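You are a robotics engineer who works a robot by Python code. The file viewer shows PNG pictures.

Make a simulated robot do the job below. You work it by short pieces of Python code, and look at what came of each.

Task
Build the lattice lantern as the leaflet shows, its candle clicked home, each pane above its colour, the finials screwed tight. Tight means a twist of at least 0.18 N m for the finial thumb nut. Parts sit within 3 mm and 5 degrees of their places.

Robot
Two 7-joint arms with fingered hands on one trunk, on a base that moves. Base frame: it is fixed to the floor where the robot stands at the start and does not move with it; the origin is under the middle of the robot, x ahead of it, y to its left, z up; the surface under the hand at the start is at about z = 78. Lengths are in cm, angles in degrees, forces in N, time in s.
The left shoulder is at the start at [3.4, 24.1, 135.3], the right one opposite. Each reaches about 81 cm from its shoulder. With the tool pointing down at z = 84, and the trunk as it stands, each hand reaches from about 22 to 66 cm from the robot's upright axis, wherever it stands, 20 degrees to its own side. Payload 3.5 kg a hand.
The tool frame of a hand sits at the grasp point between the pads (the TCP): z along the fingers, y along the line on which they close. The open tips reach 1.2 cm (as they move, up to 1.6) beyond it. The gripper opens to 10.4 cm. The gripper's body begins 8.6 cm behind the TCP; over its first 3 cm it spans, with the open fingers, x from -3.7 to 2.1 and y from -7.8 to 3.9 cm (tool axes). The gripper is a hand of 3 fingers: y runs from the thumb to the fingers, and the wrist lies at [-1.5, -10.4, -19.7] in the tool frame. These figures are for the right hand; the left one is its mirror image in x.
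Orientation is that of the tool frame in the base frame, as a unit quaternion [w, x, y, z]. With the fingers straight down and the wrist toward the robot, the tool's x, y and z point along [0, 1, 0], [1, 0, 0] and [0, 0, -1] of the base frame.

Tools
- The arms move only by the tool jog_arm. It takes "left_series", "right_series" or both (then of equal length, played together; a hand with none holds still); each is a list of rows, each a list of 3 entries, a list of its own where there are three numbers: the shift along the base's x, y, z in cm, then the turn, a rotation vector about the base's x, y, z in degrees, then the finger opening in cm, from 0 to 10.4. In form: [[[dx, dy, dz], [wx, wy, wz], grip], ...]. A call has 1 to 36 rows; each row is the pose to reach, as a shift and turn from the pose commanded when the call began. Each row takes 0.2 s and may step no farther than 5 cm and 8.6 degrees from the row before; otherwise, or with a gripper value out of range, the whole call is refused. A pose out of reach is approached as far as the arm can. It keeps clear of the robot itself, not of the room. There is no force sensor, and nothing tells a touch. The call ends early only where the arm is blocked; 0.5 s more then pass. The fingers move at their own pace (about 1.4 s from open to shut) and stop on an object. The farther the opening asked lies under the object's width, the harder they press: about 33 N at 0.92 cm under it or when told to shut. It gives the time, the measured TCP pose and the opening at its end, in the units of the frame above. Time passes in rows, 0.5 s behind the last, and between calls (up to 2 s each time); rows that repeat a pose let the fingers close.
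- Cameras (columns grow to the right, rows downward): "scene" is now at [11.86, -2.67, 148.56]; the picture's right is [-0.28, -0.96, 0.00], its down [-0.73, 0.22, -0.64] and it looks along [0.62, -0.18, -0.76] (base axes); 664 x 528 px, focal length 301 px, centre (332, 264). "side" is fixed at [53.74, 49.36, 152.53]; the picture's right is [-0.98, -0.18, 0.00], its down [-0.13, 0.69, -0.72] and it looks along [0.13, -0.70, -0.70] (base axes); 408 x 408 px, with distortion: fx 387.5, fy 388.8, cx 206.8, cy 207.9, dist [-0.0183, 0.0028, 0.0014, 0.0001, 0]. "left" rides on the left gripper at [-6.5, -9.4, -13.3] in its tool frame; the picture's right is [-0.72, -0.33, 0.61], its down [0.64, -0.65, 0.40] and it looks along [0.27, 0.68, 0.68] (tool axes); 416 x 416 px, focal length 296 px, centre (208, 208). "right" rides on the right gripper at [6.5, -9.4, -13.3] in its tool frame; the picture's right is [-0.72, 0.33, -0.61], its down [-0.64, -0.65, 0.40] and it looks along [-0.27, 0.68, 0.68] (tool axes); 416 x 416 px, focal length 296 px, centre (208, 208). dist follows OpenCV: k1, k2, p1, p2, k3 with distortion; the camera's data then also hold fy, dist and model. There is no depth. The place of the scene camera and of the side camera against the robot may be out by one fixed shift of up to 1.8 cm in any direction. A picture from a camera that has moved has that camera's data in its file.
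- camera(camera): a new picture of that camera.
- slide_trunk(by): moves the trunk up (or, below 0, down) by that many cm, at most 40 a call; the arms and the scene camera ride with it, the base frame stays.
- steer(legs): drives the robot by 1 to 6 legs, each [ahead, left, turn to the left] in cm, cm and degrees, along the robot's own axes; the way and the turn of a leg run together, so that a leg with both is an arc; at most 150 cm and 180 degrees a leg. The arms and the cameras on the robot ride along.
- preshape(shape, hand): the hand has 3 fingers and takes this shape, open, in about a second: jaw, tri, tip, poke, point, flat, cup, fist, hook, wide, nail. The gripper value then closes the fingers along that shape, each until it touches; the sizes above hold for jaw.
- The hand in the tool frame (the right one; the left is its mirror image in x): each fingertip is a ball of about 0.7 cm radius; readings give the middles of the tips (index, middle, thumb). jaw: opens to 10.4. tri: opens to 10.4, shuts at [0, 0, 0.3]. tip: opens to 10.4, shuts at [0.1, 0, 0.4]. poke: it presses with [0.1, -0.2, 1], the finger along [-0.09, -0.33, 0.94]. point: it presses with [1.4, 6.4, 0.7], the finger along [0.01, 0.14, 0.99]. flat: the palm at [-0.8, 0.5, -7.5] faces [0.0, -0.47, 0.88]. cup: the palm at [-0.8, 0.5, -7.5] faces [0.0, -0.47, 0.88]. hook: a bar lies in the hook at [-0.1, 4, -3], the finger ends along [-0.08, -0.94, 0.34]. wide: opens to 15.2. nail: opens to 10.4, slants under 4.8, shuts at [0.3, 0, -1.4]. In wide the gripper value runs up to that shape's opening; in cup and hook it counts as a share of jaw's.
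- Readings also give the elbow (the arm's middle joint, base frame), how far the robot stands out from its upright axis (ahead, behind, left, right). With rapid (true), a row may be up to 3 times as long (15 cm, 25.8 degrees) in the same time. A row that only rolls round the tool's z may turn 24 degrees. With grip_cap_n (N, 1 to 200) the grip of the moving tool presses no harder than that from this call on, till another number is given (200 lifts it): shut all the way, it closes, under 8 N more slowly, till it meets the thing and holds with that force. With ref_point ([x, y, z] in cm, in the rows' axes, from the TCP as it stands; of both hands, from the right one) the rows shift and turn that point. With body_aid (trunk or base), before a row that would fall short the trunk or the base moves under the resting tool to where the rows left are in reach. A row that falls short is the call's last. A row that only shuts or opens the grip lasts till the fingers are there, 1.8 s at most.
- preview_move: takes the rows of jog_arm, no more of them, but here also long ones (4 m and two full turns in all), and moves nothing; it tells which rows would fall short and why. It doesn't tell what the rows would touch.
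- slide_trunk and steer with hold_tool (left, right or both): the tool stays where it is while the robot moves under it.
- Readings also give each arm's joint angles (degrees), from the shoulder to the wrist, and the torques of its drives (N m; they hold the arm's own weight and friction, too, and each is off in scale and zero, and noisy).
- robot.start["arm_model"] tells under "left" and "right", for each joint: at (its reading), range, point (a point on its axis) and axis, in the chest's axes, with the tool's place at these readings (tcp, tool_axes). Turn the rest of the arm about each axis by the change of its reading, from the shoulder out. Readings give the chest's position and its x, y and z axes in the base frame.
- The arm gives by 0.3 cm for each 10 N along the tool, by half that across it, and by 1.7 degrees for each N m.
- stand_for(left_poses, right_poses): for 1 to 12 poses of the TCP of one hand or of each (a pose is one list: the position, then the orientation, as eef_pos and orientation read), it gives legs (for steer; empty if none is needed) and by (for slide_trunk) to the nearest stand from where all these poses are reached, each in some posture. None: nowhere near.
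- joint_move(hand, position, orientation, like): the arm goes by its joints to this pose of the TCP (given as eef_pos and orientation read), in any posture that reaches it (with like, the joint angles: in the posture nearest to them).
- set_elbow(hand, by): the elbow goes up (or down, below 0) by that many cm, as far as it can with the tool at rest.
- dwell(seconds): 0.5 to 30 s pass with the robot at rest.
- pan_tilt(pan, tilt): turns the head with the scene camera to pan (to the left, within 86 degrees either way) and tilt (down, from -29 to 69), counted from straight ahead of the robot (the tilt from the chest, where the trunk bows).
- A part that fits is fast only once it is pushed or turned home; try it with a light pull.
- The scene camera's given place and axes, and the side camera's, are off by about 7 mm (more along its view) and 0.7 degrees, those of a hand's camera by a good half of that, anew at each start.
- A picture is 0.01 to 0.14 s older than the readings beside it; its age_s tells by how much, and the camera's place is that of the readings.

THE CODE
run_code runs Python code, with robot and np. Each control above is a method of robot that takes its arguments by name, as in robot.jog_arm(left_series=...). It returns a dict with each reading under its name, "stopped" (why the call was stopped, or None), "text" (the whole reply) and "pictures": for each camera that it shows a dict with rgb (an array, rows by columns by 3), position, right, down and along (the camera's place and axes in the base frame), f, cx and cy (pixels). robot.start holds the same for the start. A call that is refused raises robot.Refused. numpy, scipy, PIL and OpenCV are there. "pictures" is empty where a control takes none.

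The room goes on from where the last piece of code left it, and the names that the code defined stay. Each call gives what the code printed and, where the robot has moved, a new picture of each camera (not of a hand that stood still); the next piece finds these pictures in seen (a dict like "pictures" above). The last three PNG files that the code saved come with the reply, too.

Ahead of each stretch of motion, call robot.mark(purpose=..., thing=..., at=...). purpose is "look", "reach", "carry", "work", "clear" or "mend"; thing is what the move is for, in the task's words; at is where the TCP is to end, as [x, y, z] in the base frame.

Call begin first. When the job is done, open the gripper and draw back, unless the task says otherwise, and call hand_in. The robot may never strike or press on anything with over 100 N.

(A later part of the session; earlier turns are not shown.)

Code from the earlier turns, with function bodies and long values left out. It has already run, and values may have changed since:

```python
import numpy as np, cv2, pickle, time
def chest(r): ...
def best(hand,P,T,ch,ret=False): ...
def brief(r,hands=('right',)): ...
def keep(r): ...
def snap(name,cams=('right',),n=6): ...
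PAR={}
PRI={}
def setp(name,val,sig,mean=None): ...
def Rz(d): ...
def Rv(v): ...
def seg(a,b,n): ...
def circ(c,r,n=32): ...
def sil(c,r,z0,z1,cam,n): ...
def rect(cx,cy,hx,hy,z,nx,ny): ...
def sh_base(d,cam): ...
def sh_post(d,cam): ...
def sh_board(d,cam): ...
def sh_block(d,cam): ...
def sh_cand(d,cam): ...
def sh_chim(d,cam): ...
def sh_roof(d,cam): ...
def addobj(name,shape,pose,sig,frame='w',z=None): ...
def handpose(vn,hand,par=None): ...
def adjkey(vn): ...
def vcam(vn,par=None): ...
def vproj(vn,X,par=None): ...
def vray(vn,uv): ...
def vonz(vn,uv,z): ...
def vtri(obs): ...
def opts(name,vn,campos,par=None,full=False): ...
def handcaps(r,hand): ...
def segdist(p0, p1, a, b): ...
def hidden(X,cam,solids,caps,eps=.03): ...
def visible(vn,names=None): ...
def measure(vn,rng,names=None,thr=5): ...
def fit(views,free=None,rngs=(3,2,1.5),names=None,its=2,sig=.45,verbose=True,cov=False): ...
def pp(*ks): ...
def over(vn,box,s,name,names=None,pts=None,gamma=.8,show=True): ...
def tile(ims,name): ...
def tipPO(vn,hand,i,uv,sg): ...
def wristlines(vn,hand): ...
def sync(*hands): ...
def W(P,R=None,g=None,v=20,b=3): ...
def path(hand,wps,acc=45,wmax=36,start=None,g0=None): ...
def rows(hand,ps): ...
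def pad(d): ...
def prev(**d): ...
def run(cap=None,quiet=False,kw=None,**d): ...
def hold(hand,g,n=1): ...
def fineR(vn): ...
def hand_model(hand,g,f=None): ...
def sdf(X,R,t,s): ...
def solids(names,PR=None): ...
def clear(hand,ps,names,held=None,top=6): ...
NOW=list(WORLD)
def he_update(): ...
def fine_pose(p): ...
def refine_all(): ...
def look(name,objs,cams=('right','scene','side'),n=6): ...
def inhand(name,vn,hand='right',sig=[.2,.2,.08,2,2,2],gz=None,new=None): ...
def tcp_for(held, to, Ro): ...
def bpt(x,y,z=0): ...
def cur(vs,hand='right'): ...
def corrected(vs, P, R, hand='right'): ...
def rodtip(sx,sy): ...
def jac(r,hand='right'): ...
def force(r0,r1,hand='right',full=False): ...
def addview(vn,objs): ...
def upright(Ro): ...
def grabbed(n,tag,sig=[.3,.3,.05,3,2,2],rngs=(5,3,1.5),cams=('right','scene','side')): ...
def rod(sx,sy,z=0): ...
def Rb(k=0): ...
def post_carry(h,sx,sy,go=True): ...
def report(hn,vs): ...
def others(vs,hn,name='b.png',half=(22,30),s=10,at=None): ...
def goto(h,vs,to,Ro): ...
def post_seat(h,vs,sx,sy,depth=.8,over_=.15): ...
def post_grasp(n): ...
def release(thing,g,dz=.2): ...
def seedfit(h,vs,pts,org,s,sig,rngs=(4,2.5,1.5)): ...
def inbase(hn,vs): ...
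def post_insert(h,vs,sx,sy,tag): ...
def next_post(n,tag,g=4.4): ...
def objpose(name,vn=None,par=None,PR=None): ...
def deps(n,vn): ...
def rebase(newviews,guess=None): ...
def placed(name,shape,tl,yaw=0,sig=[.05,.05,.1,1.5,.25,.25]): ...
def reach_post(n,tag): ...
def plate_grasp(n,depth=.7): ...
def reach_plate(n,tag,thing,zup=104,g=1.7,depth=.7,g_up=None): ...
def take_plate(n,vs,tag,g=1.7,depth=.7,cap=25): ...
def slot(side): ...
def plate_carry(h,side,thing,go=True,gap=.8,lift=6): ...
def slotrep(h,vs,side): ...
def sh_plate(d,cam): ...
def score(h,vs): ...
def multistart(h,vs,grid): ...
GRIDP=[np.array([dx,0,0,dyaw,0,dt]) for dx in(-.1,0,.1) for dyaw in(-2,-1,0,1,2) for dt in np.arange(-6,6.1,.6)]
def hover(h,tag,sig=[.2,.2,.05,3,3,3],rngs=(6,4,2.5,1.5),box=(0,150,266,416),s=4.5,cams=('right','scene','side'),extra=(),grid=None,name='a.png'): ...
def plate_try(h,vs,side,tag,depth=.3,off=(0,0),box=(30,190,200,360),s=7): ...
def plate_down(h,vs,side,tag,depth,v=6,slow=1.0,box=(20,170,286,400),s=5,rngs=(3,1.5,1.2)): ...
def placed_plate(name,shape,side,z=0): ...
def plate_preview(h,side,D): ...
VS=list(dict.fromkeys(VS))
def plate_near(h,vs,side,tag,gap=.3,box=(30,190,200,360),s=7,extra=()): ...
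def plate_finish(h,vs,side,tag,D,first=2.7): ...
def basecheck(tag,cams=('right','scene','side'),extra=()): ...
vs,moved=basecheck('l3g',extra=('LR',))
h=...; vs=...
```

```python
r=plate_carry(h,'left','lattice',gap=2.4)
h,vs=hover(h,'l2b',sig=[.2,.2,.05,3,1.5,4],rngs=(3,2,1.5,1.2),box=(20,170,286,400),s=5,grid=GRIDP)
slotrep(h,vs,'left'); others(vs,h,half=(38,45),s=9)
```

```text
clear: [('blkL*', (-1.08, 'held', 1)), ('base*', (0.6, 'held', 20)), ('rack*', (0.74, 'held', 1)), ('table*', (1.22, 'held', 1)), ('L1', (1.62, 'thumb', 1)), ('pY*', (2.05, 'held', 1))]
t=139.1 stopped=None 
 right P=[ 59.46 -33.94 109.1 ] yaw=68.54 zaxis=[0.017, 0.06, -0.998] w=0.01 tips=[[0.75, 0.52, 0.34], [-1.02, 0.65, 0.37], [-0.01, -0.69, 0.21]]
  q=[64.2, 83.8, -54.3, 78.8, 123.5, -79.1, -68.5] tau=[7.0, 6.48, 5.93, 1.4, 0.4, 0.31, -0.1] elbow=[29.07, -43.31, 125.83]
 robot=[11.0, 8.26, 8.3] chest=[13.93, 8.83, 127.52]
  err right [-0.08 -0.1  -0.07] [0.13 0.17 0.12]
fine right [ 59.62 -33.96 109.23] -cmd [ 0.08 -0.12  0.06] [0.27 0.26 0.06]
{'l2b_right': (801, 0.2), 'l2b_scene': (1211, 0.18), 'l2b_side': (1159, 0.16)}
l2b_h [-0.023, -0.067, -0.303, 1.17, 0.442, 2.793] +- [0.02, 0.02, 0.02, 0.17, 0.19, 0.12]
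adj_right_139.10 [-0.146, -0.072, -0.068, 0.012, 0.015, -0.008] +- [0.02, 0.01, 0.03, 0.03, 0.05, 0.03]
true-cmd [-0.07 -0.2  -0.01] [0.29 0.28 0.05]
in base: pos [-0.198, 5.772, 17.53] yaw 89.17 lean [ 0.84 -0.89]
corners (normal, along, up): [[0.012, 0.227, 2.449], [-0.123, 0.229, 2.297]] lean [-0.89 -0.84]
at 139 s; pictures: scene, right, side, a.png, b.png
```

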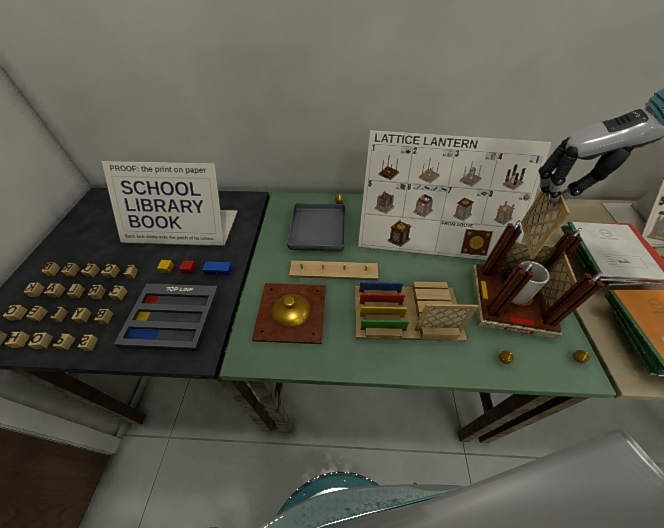

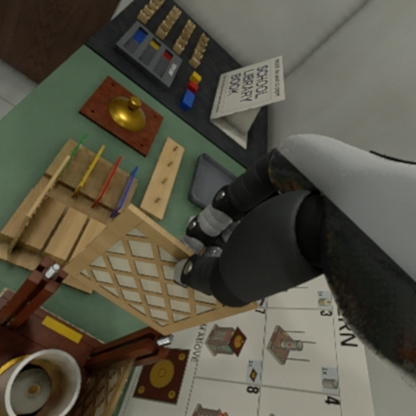

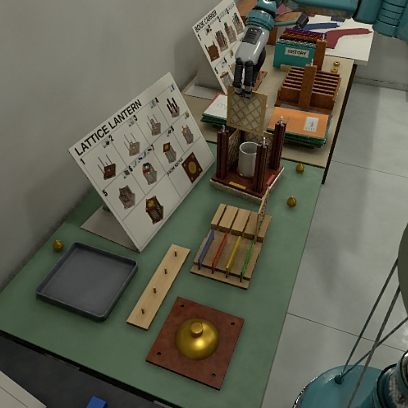

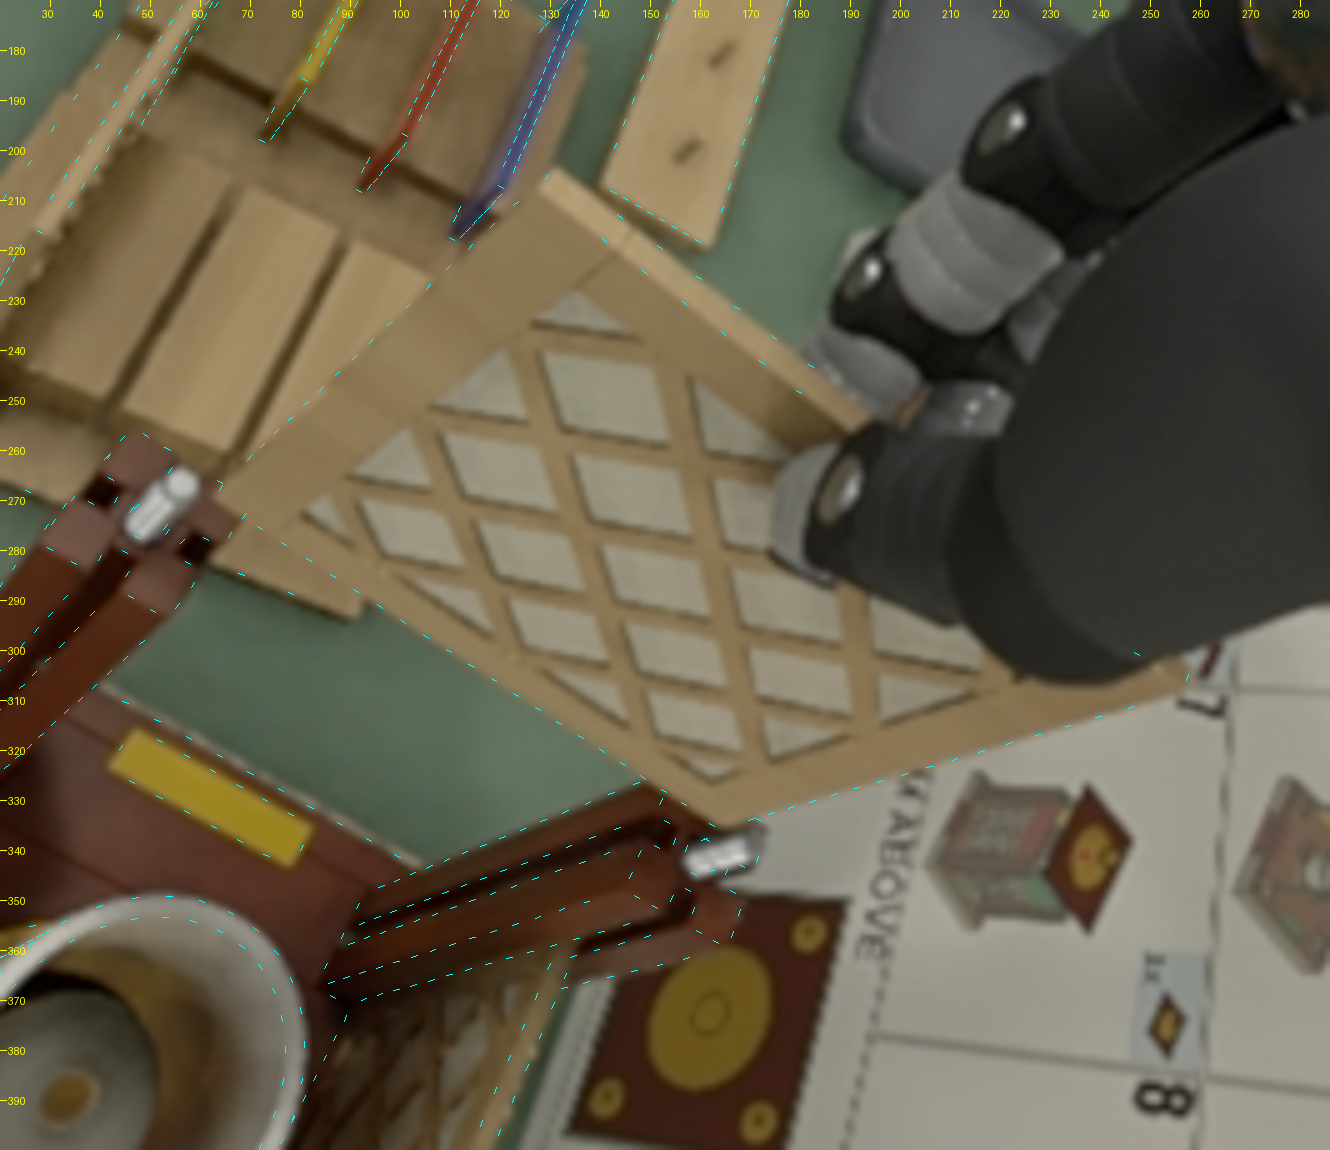

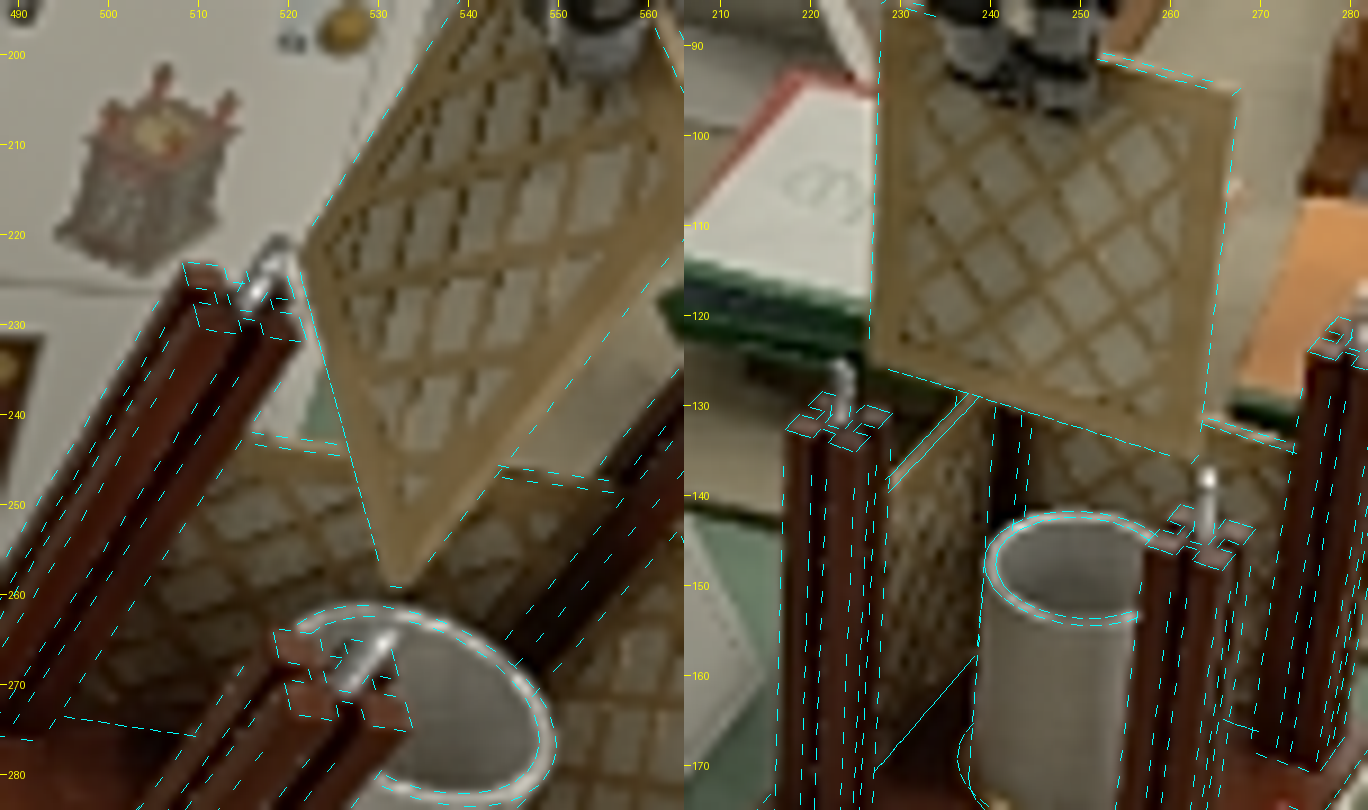

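```python
h,vs,cs=plate_near(h,vs,'left','l2c')
```

```text
t=140.4 stopped=None 
 right P=[ 59.64 -33.68 106.95] yaw=69.04 zaxis=[0.03, 0.039, -0.999] w=0.01 tips=[[0.75, 0.52, 0.34], [-1.02, 0.65, 0.37], [-0.01, -0.69, 0.21]]
  q=[61.6, 84.1, -55.4, 80.2, 123.4, -75.2, -70.6] tau=[6.52, 7.14, 6.02, 0.85, 0.56, 0.22, -0.19] elbow=[29.05, -43.77, 125.68]
 robot=[11.0, 8.26, 8.3] chest=[13.93, 8.83, 127.52]
  err right [-0.04 -0.02 -0.15] [ 0.05 -0.05 -0.21]
fine right [ 59.66 -33.87 107.07] -cmd [-0.02 -0.22 -0.03] [ 0.19 -0.13 -0.16]
{'l2c_right': (807, 0.23), 'l2c_scene': (1196, 0.18), 'l2c_side': (1134, 0.16)}
l2c_h [-0.015, -0.051, -0.289, 0.891, 0.485, 3.203] +- [0.02, 0.02, 0.02, 0.17, 0.19, 0.11]
adj_right_140.40 [-0.088, 0.066, 0.007, 0.04, 0.019, -0.055] +- [0.02, 0.01, 0.02, 0.03, 0.05, 0.03]
true-cmd [-0.11 -0.15 -0.02] [ 0.23 -0.11 -0.22]
in base: pos [0.022, 5.804, 15.465] yaw 89.40 lean [-0.33  0.33]
corners (normal, along, up): [[0.025, 0.008, 0.278], [-0.072, 0.009, 0.338]] lean [0.33 0.33]
at 140 s; pictures: scene, right, side, a.png, b.png
```

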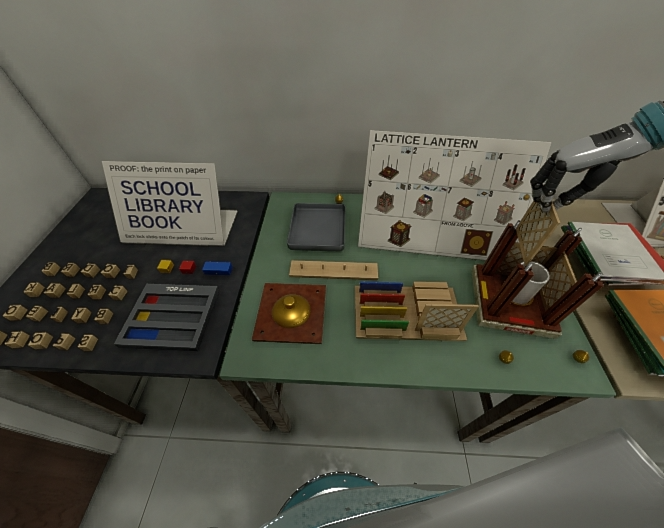

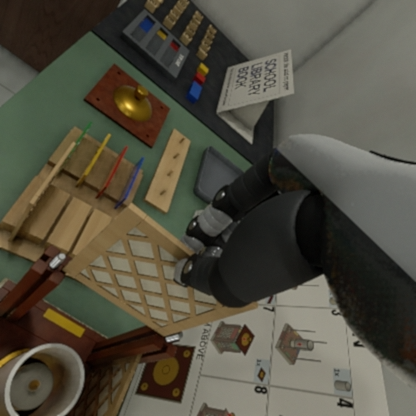

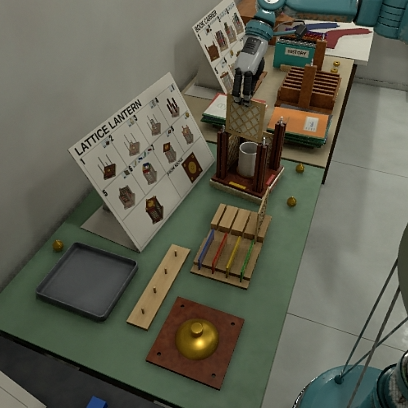

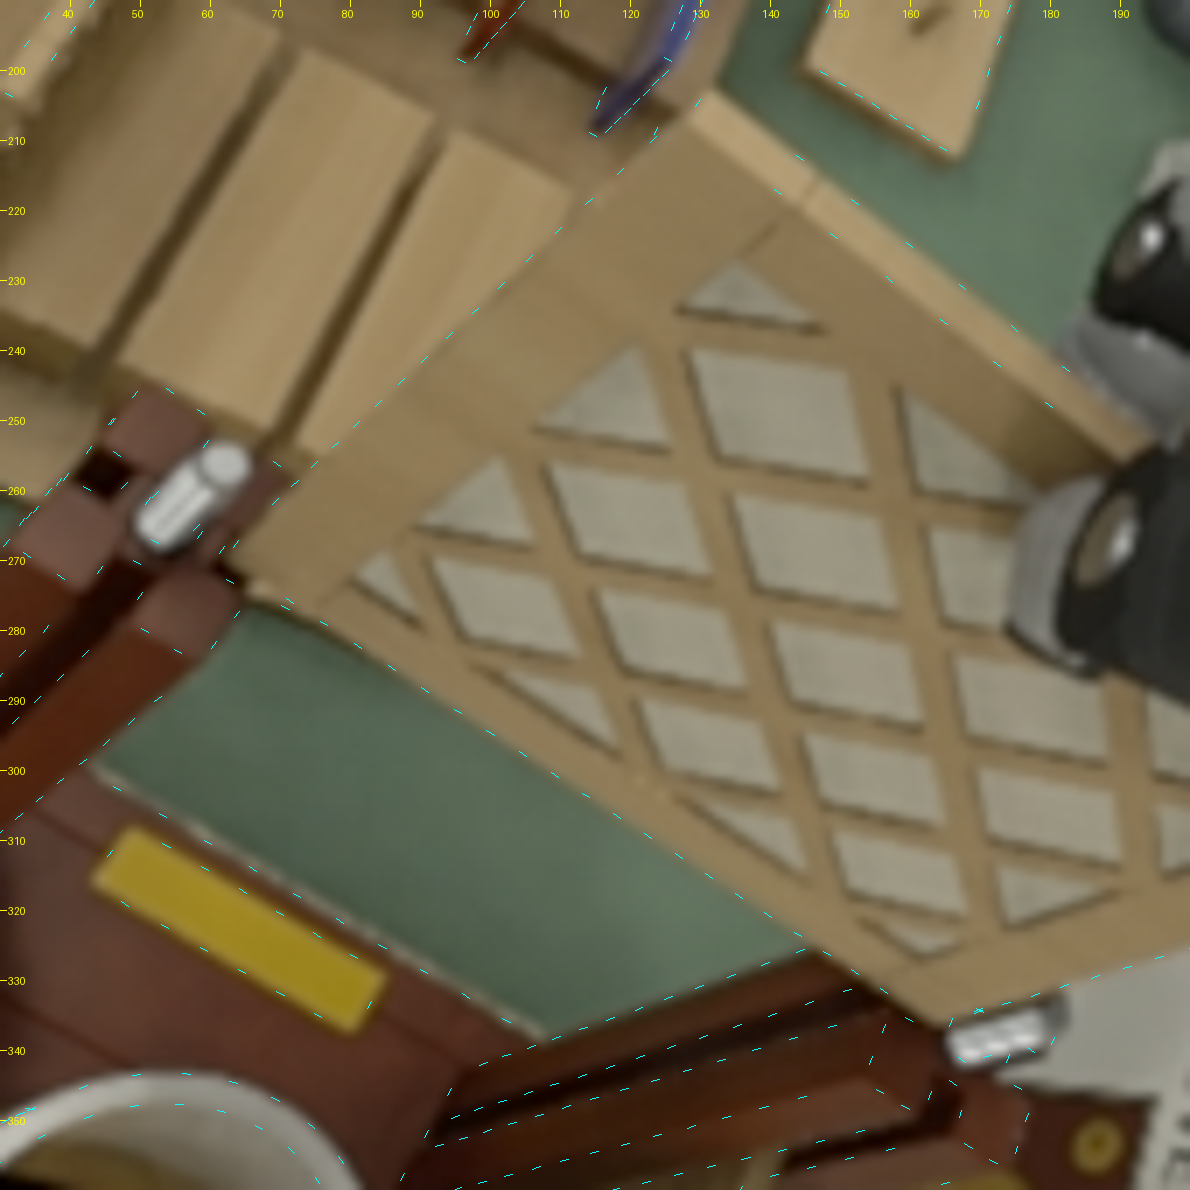

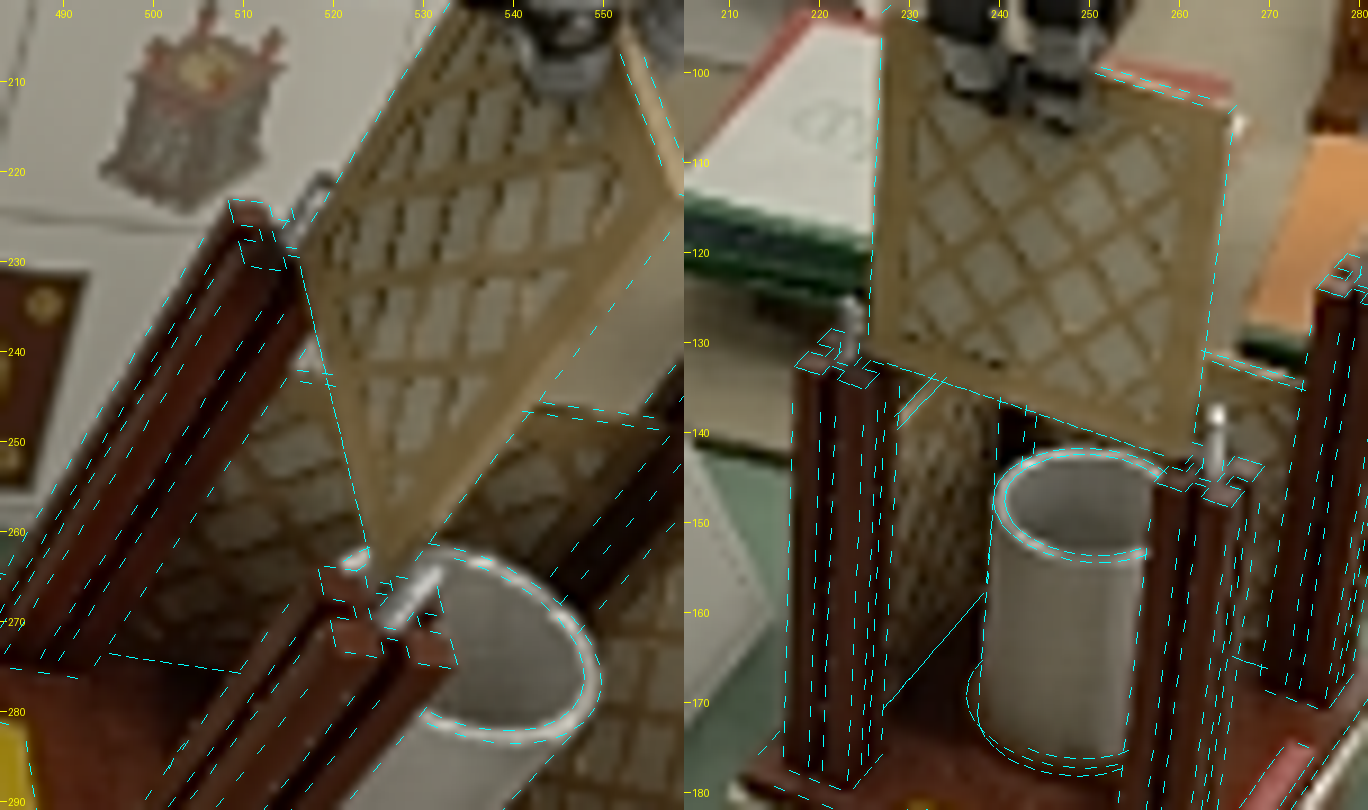

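```python
h,vs,cs=plate_try(h,vs,'left','l2d')
```

```text
t=141.2 stopped=None 
 right P=[ 59.56 -33.74 106.6 ] yaw=69.84 zaxis=[0.025, 0.05, -0.998] w=0.01 tips=[[0.75, 0.52, 0.34], [-1.02, 0.65, 0.37], [-0.01, -0.69, 0.21]]
  q=[61.2, 83.3, -55.5, 78.8, 124.0, -75.9, -72.1] tau=[6.72, 7.33, 6.23, 1.26, 0.45, 0.22, -0.14] elbow=[29.22, -43.38, 125.71]
 robot=[11.0, 8.26, 8.3] chest=[13.92, 8.83, 127.52]
  err right [-0.17 -0.03  0.11] [ 0.25 -0.04  0.07]
F [-0.07 -0.34  0.22]
fine right [ 59.71 -33.84 106.51] -cmd [-0.02 -0.13  0.02] [ 0.35 -0.04  0.13]
{'l2d_right': (786, 0.22), 'l2d_scene': (1181, 0.18), 'l2d_side': (1123, 0.17)}
l2d_h [-0.016, -0.047, -0.286, 0.815, 0.449, 3.466] +- [0.02, 0.02, 0.03, 0.17, 0.19, 0.11]
adj_right_141.20 [-0.102, 0.006, 0.065, 0.015, -0.02, -0.06] +- [0.02, 0.01, 0.02, 0.03, 0.05, 0.03]
true-cmd [-0.13 -0.12  0.09] [ 0.36 -0.06  0.07]
in base: pos [-0.011, 5.822, 14.966] yaw 90.16 lean [0.06 0.15]
corners (normal, along, up): [[-0.025, 0.041, -0.185], [0.013, 0.041, -0.197]] lean [ 0.15 -0.06]
at 141 s; pictures: scene, right, side, a.png
```

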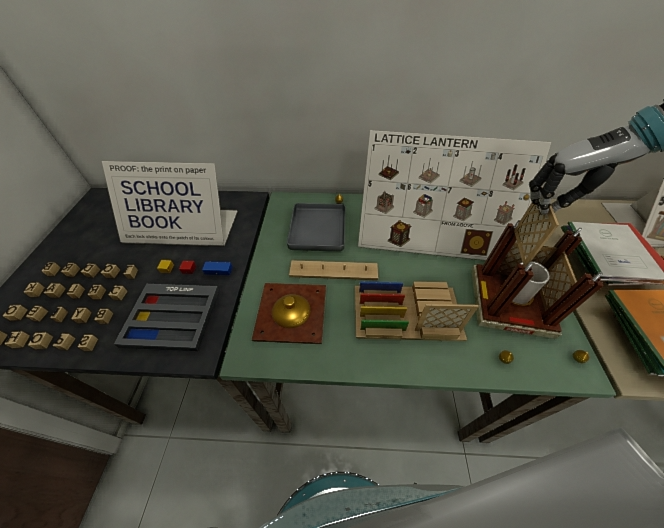

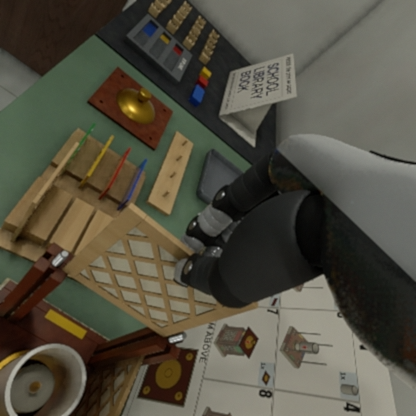

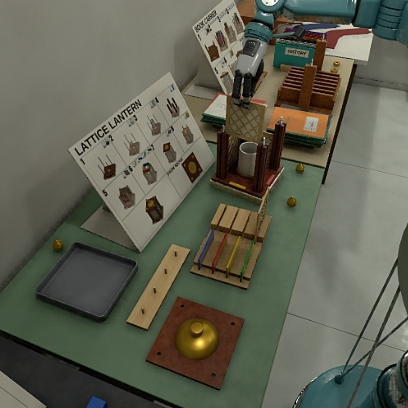

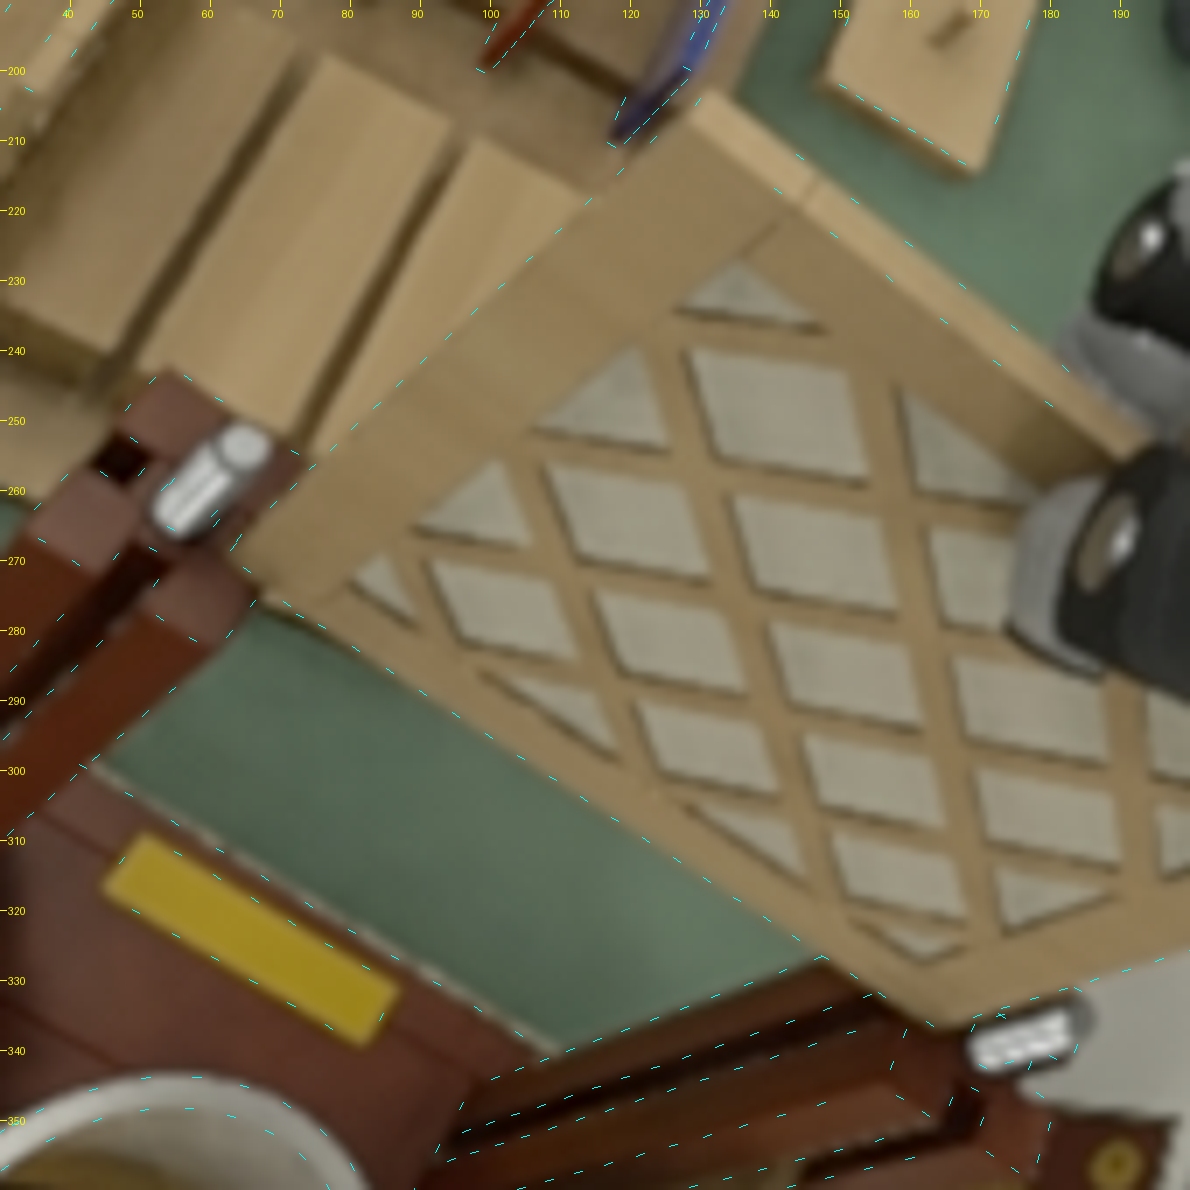

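```python
h,vs,cs=plate_finish(h,vs,'left','l2',15.15)
```

```text
t=142.5 stopped=None 
 right P=[ 59.68 -33.66 103.98] yaw=69.84 zaxis=[0.025, 0.05, -0.998] w=0.01 tips=[[0.75, 0.52, 0.34], [-1.02, 0.65, 0.37], [-0.01, -0.69, 0.21]]
  q=[58.2, 82.8, -56.6, 78.3, 125.0, -72.7, -74.9] tau=[7.15, 8.29, 6.34, 1.21, 0.5, 0.23, -0.2] elbow=[29.2, -43.52, 125.07]
 robot=[11.0, 8.26, 8.3] chest=[13.93, 8.83, 127.52]
  err right [-0.08  0.08 -0.01] [0.13 0.07 0.28]
F [-0.21 -0.73  1.3 ]
fine right [ 59.74 -33.77 104.02] -cmd [-0.02 -0.03  0.04] [0.18 0.11 0.29]
{'l2e_right': (782, 0.23), 'l2e_scene': (1174, 0.19), 'l2e_side': (1076, 0.16)}
l2e_h [-0.013, -0.048, -0.29, 0.765, 0.377, 3.608] +- [0.02, 0.02, 0.03, 0.2, 0.26, 0.12]
adj_right_142.50 [-0.088, -0.019, 0.001, 0.084, 0.006, -0.043] +- [0.01, 0.01, 0.02, 0.03, 0.05, 0.02]
true-cmd [-0.11 -0.05  0.04] [0.26 0.11 0.25]
in base: pos [0.016, 5.857, 12.406] yaw 90.07 lean [0.06 0.3 ]
corners (normal, along, up): [[0.018, 0.014, -2.746], [0.041, 0.014, -2.756]] lean [ 0.3  -0.06]
t=144.7 stopped=None 
 right P=[ 59.83 -33.97  91.69] yaw=69.26 zaxis=[0.028, 0.052, -0.998] w=0.01 tips=[[0.75, 0.52, 0.34], [-1.02, 0.65, 0.37], [-0.01, -0.69, 0.21]]
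  q=[50.5, 75.6, -66.4, 68.3, 131.8, -60.8, -90.3] tau=[6.23, 8.24, 5.0, 0.45, 0.08, 0.29, -0.22] elbow=[31.23, -41.73, 120.98]
 robot=[11.0, 8.26, 8.3] chest=[13.84, 8.78, 127.24]
  err right [ 0.1  -0.15  0.2 ] [-0.03  0.11 -0.18]
F [-0.18 -0.89 -2.89]
fine right [ 59.73 -34.05  91.55] -cmd [ 0.   -0.23  0.06] [-0.03  0.11 -0.08]
{'l2f_right': (635, 0.28), 'l2f_scene': (1042, 0.17), 'l2f_side': (968, 0.16)}
l2f_h [-0.031, -0.049, -0.236, 0.988, 0.409, 3.181] +- [0.03, 0.1, 0.04, 0.59, 0.7, 0.19]
adj_right_144.70 [-0.075, 0.048, 0.053, 0.103, 0.011, -0.019] +- [0.01, 0.01, 0.01, 0.02, 0.04, 0.02]
true-cmd [-0.07 -0.18  0.11] [ 0.08  0.12 -0.1 ]
in base: pos [0.114, 5.733, 0.033] yaw 89.83 lean [-0.04 -0.25]
corners (normal, along, up): [[-0.084, -0.084, -15.127], [-0.105, -0.084, -15.12]] lean [-0.25  0.04]
at 145 s; pictures: scene, right, side, a.png, b.png
```

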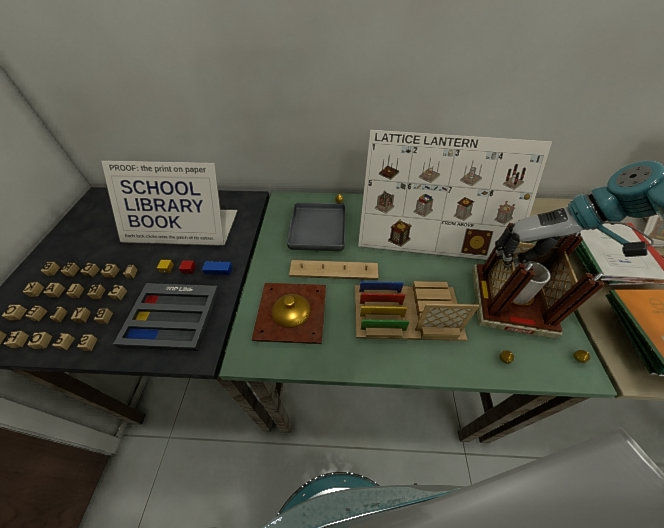

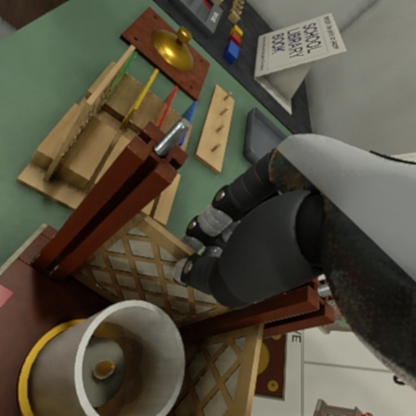

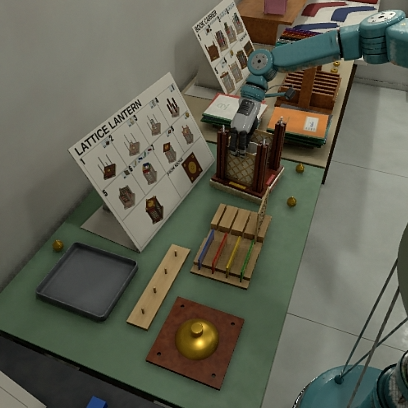

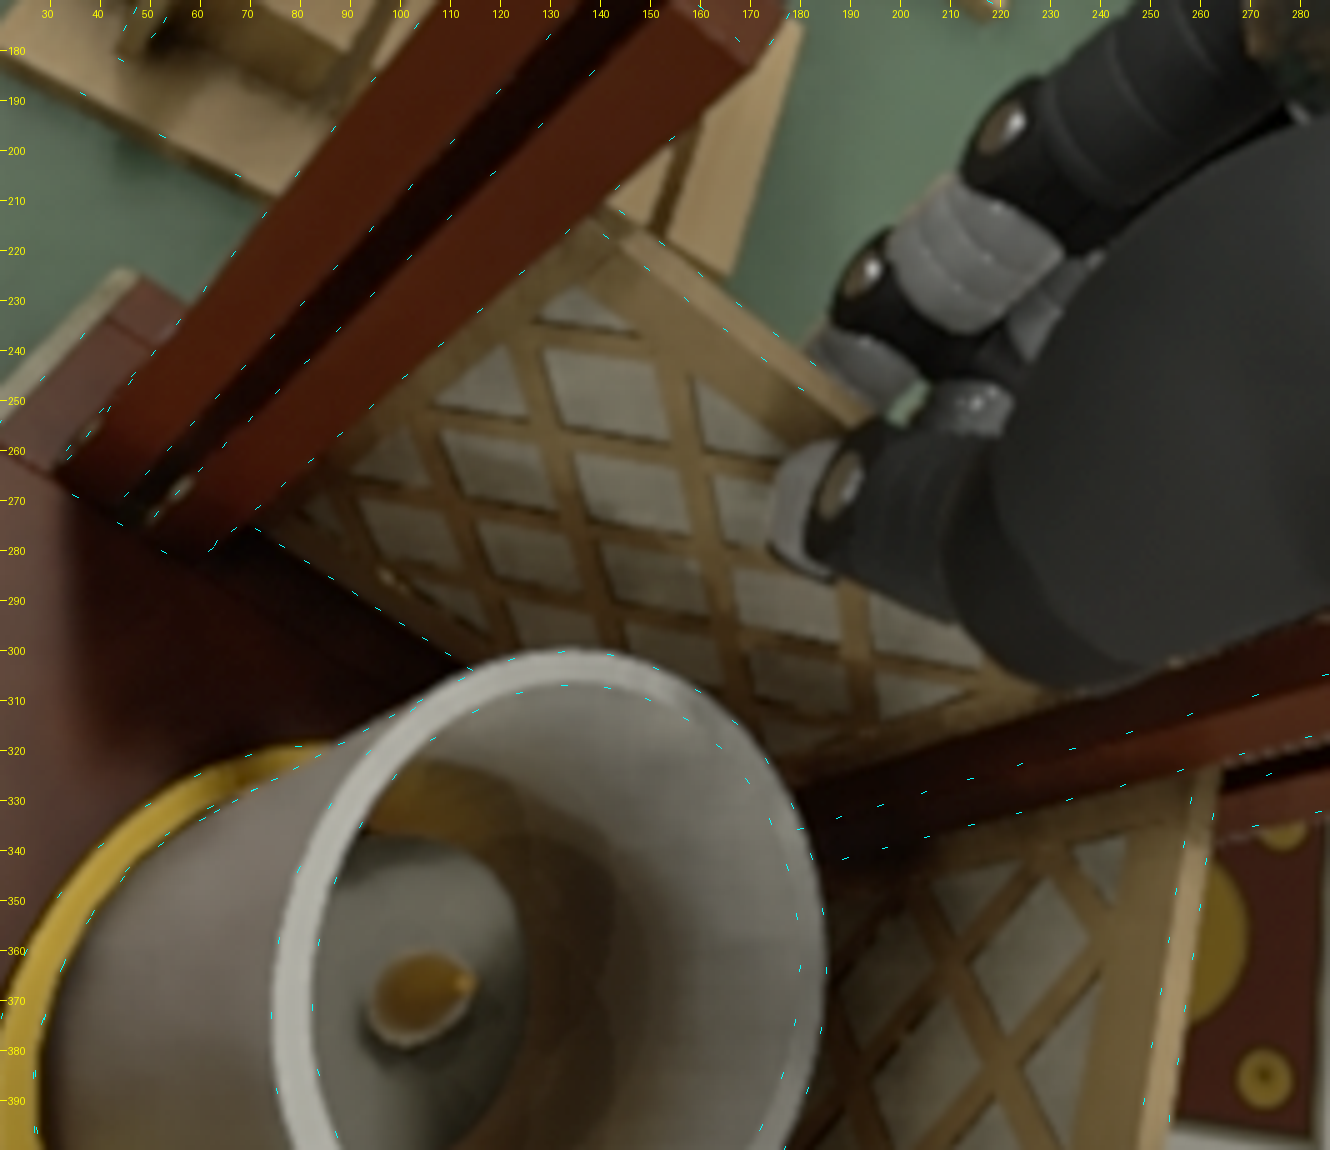

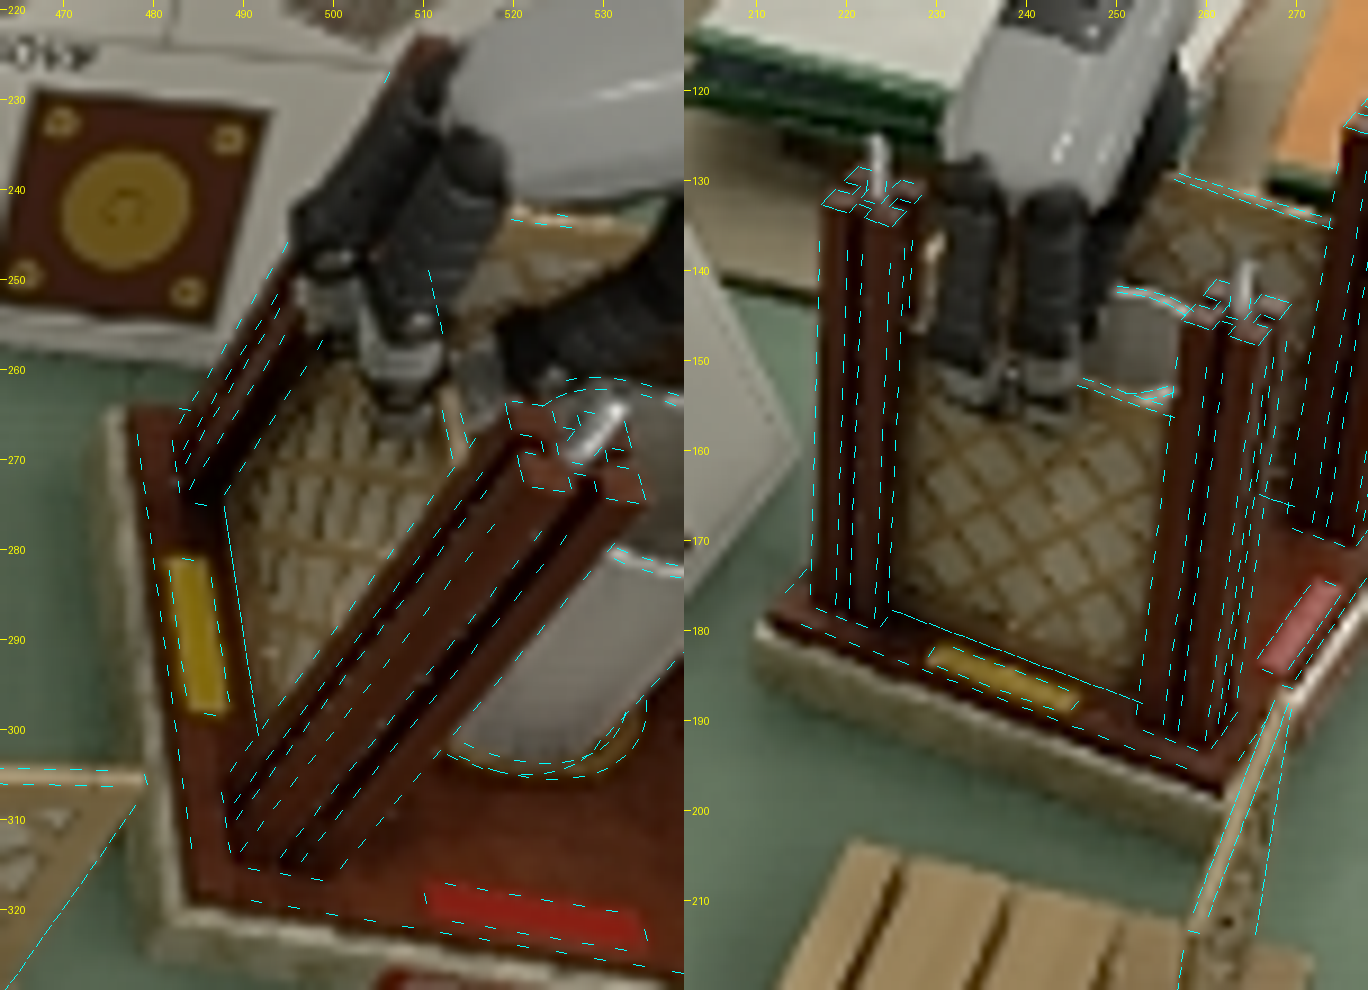

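```python
placed_plate('LL','lat','left'); release('lattice',1.7,dz=.05); vs,moved=basecheck('l2g',extra=('LL',))
print(moved)
if not moved:
    vs=reach_plate('L1','l1a','lattice',zup=104)
```

```text
fine right [ 59.67 -34.11  91.47] -cmd [-0.06 -0.29 -0.06] [-0.11  0.23 -0.19]
base shift [-0.01 -0.04 -0.03]
LL [-0.0, 5.742, 0.023, 90.021, -0.025, -0.041] +- [0.05, 0.02, 0.03, 0.33, 0.19, 0.15]
False
clear: [('LL', (0.36, 'thumb', 1)), ('L1', (1.24, 'thumb', 18)), ('chimB', (1.71, 'thumb', 1)), ('Q_BL', (2.75, 'fing', 1)), ('Q_FL', (2.9, 'thumb', 1)), ('base', (2.93, 'palm', 1))]
t=150.2 stopped=None 
 right P=[ 52.35 -18.78  91.37] yaw=-9.66 zaxis=[0.004, 0.001, -1.0] w=1.81 tips=[[0.61, 1.62, 0.43], [-1.0, 1.46, 0.4], [0.06, -1.71, 0.38]]
  q=[42.8, 76.2, -73.7, 133.9, 18.3, -70.4, 90.6] tau=[5.49, 7.04, 4.7, 3.48, -0.7, 0.01, -0.1] elbow=[29.83, -41.89, 120.09]
 robot=[11.0, 8.26, 8.3] chest=[13.86, 8.69, 127.56]
  err right [-0.06 -0.02 -0.16] [ 0.06 -0.25 -0.09]
fine right [ 52.34 -18.68  91.33] -cmd [-0.07  0.08 -0.2 ] [ 0.1  -0.13 -0.03]
{'l1a0_right': (406, 0.23), 'l1a0_scene': (570, 0.17), 'l1a0_side': (953, 0.15)}
L1 [52.394, -18.856, 0.0, -9.564, 0.0, -0.127] +- [0.04, 0.02, 0.0, 0.23, 0.0, 0.24]
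true-cmd [-0.06 -0.03 -0.23]
at 150 s; pictures: scene, right, side, a.png
```

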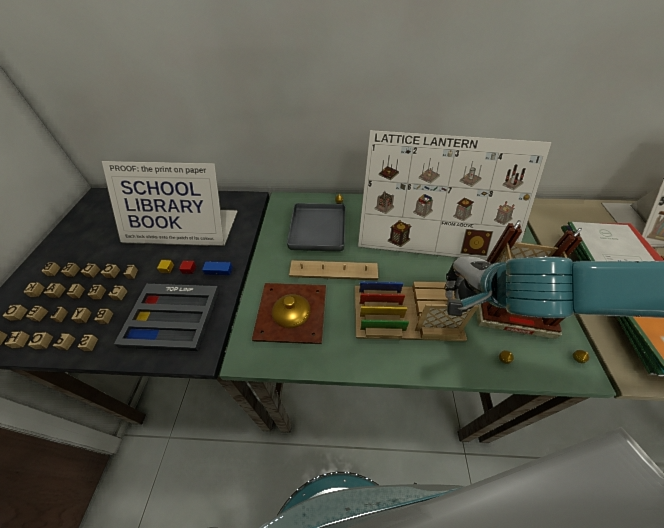

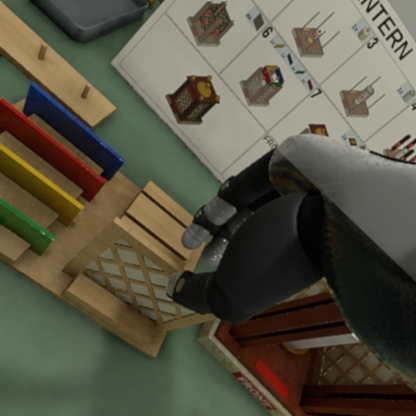

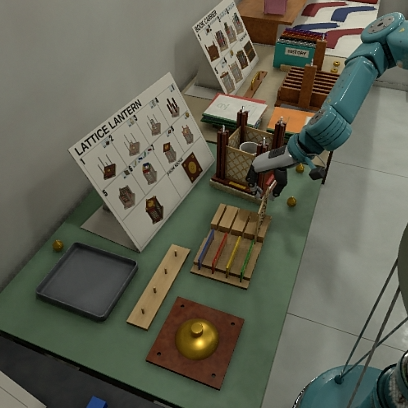

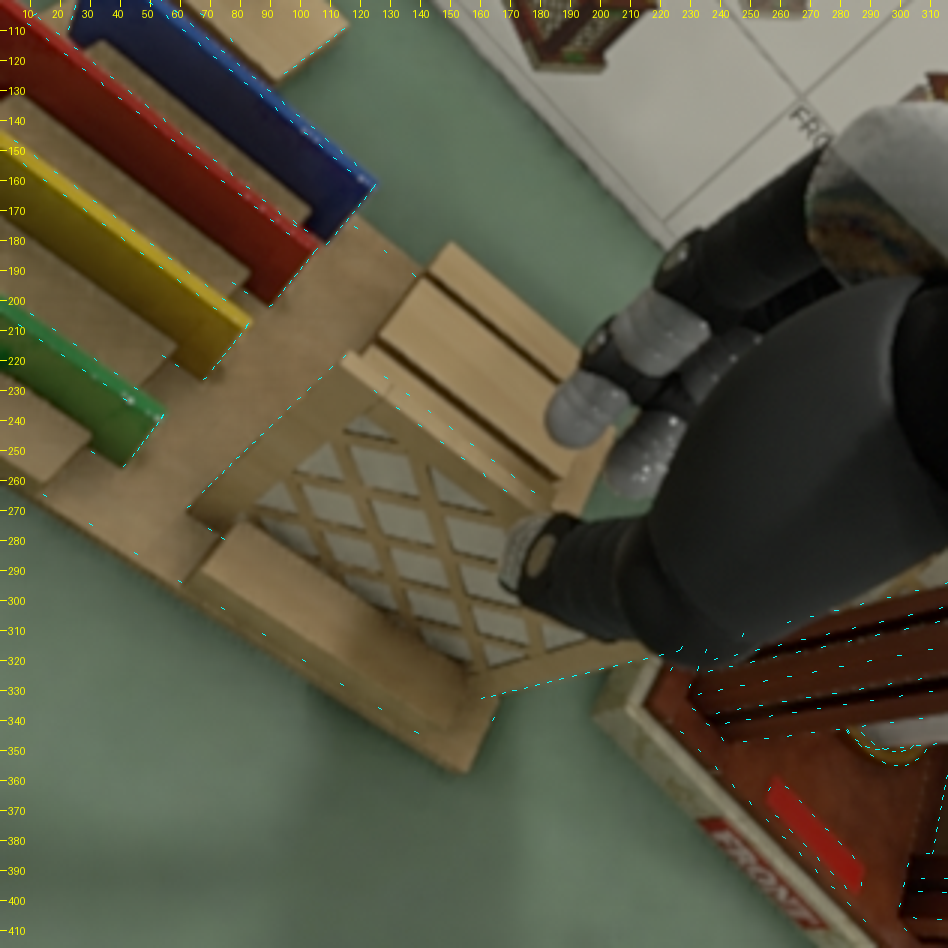

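```python
h,vs=take_plate('L1',vs,'l1a'); PAR[h][3:6]=[1.5,0,3.2]
print(slot('front'))
plate_preview(h,'front',15.15)
```

```text
t=152.7 stopped=None 
 right P=[ 52.55 -18.75  89.43] yaw=-9.66 zaxis=[0.004, 0.001, -1.0] w=0.00 tips=[[0.57, 0.33, 0.39], [-0.96, 0.41, 0.25], [0.1, -0.9, 0.19]]
  q=[40.8, 74.4, -74.6, 131.0, 15.3, -68.7, 91.7] tau=[5.2, 6.42, 4.48, 3.72, -0.55, 0.02, -0.15] elbow=[30.28, -41.86, 119.21]
 robot=[11.0, 8.26, 8.3] chest=[13.86, 8.69, 127.55]
  err right [ 0.05 -0.04 -0.13] [ 0.17 -0.38 -0.14]
fine right [ 52.58 -18.86  89.49] -cmd [ 0.08 -0.15 -0.07] [ 0.03 -0.35 -0.09]
{'l1a_right': (391, 0.23), 'l1a_scene': (619, 0.17), 'l1a_side': (946, 0.16)}
L1h [-0.206, -0.13, -0.262, -0.18, -0.127, -0.26] +- [0.03, 0.02, 0.04, 0.24, 0.23, 0.26]
adj_right_152.70 [-0.069, 0.088, -0.126, 0.134, -0.006, 0.018] +- [0.01, 0.02, 0.02, 0.06, 0.06, 0.04]
true-cmd [ 0.01 -0.06 -0.2 ]
(array([ 52.28, -37.41,  96.28]), array([[ 0.94,  0.33,  0.  ],
       [-0.33,  0.94,  0.  ],
       [ 0.  ,  0.  ,  1.  ]]))
20 rows: right hand would fall short: row 7, 8 (row 7: joint 4 at its end (1 is at the shoulder); short by 2.0 cm and 0.0 degrees; another posture of the arm reaches the last pose; with body_aid the robot looks for a place from which the rows are in reach)
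right fingertips at the last pose, as now bent (base frame): [[53.0, -37.0, 91.3], [52.5, -38.4, 91.4], [51.7, -37.0, 91.4]]
at 153 s; pictures: scene, right, side, a.png
```

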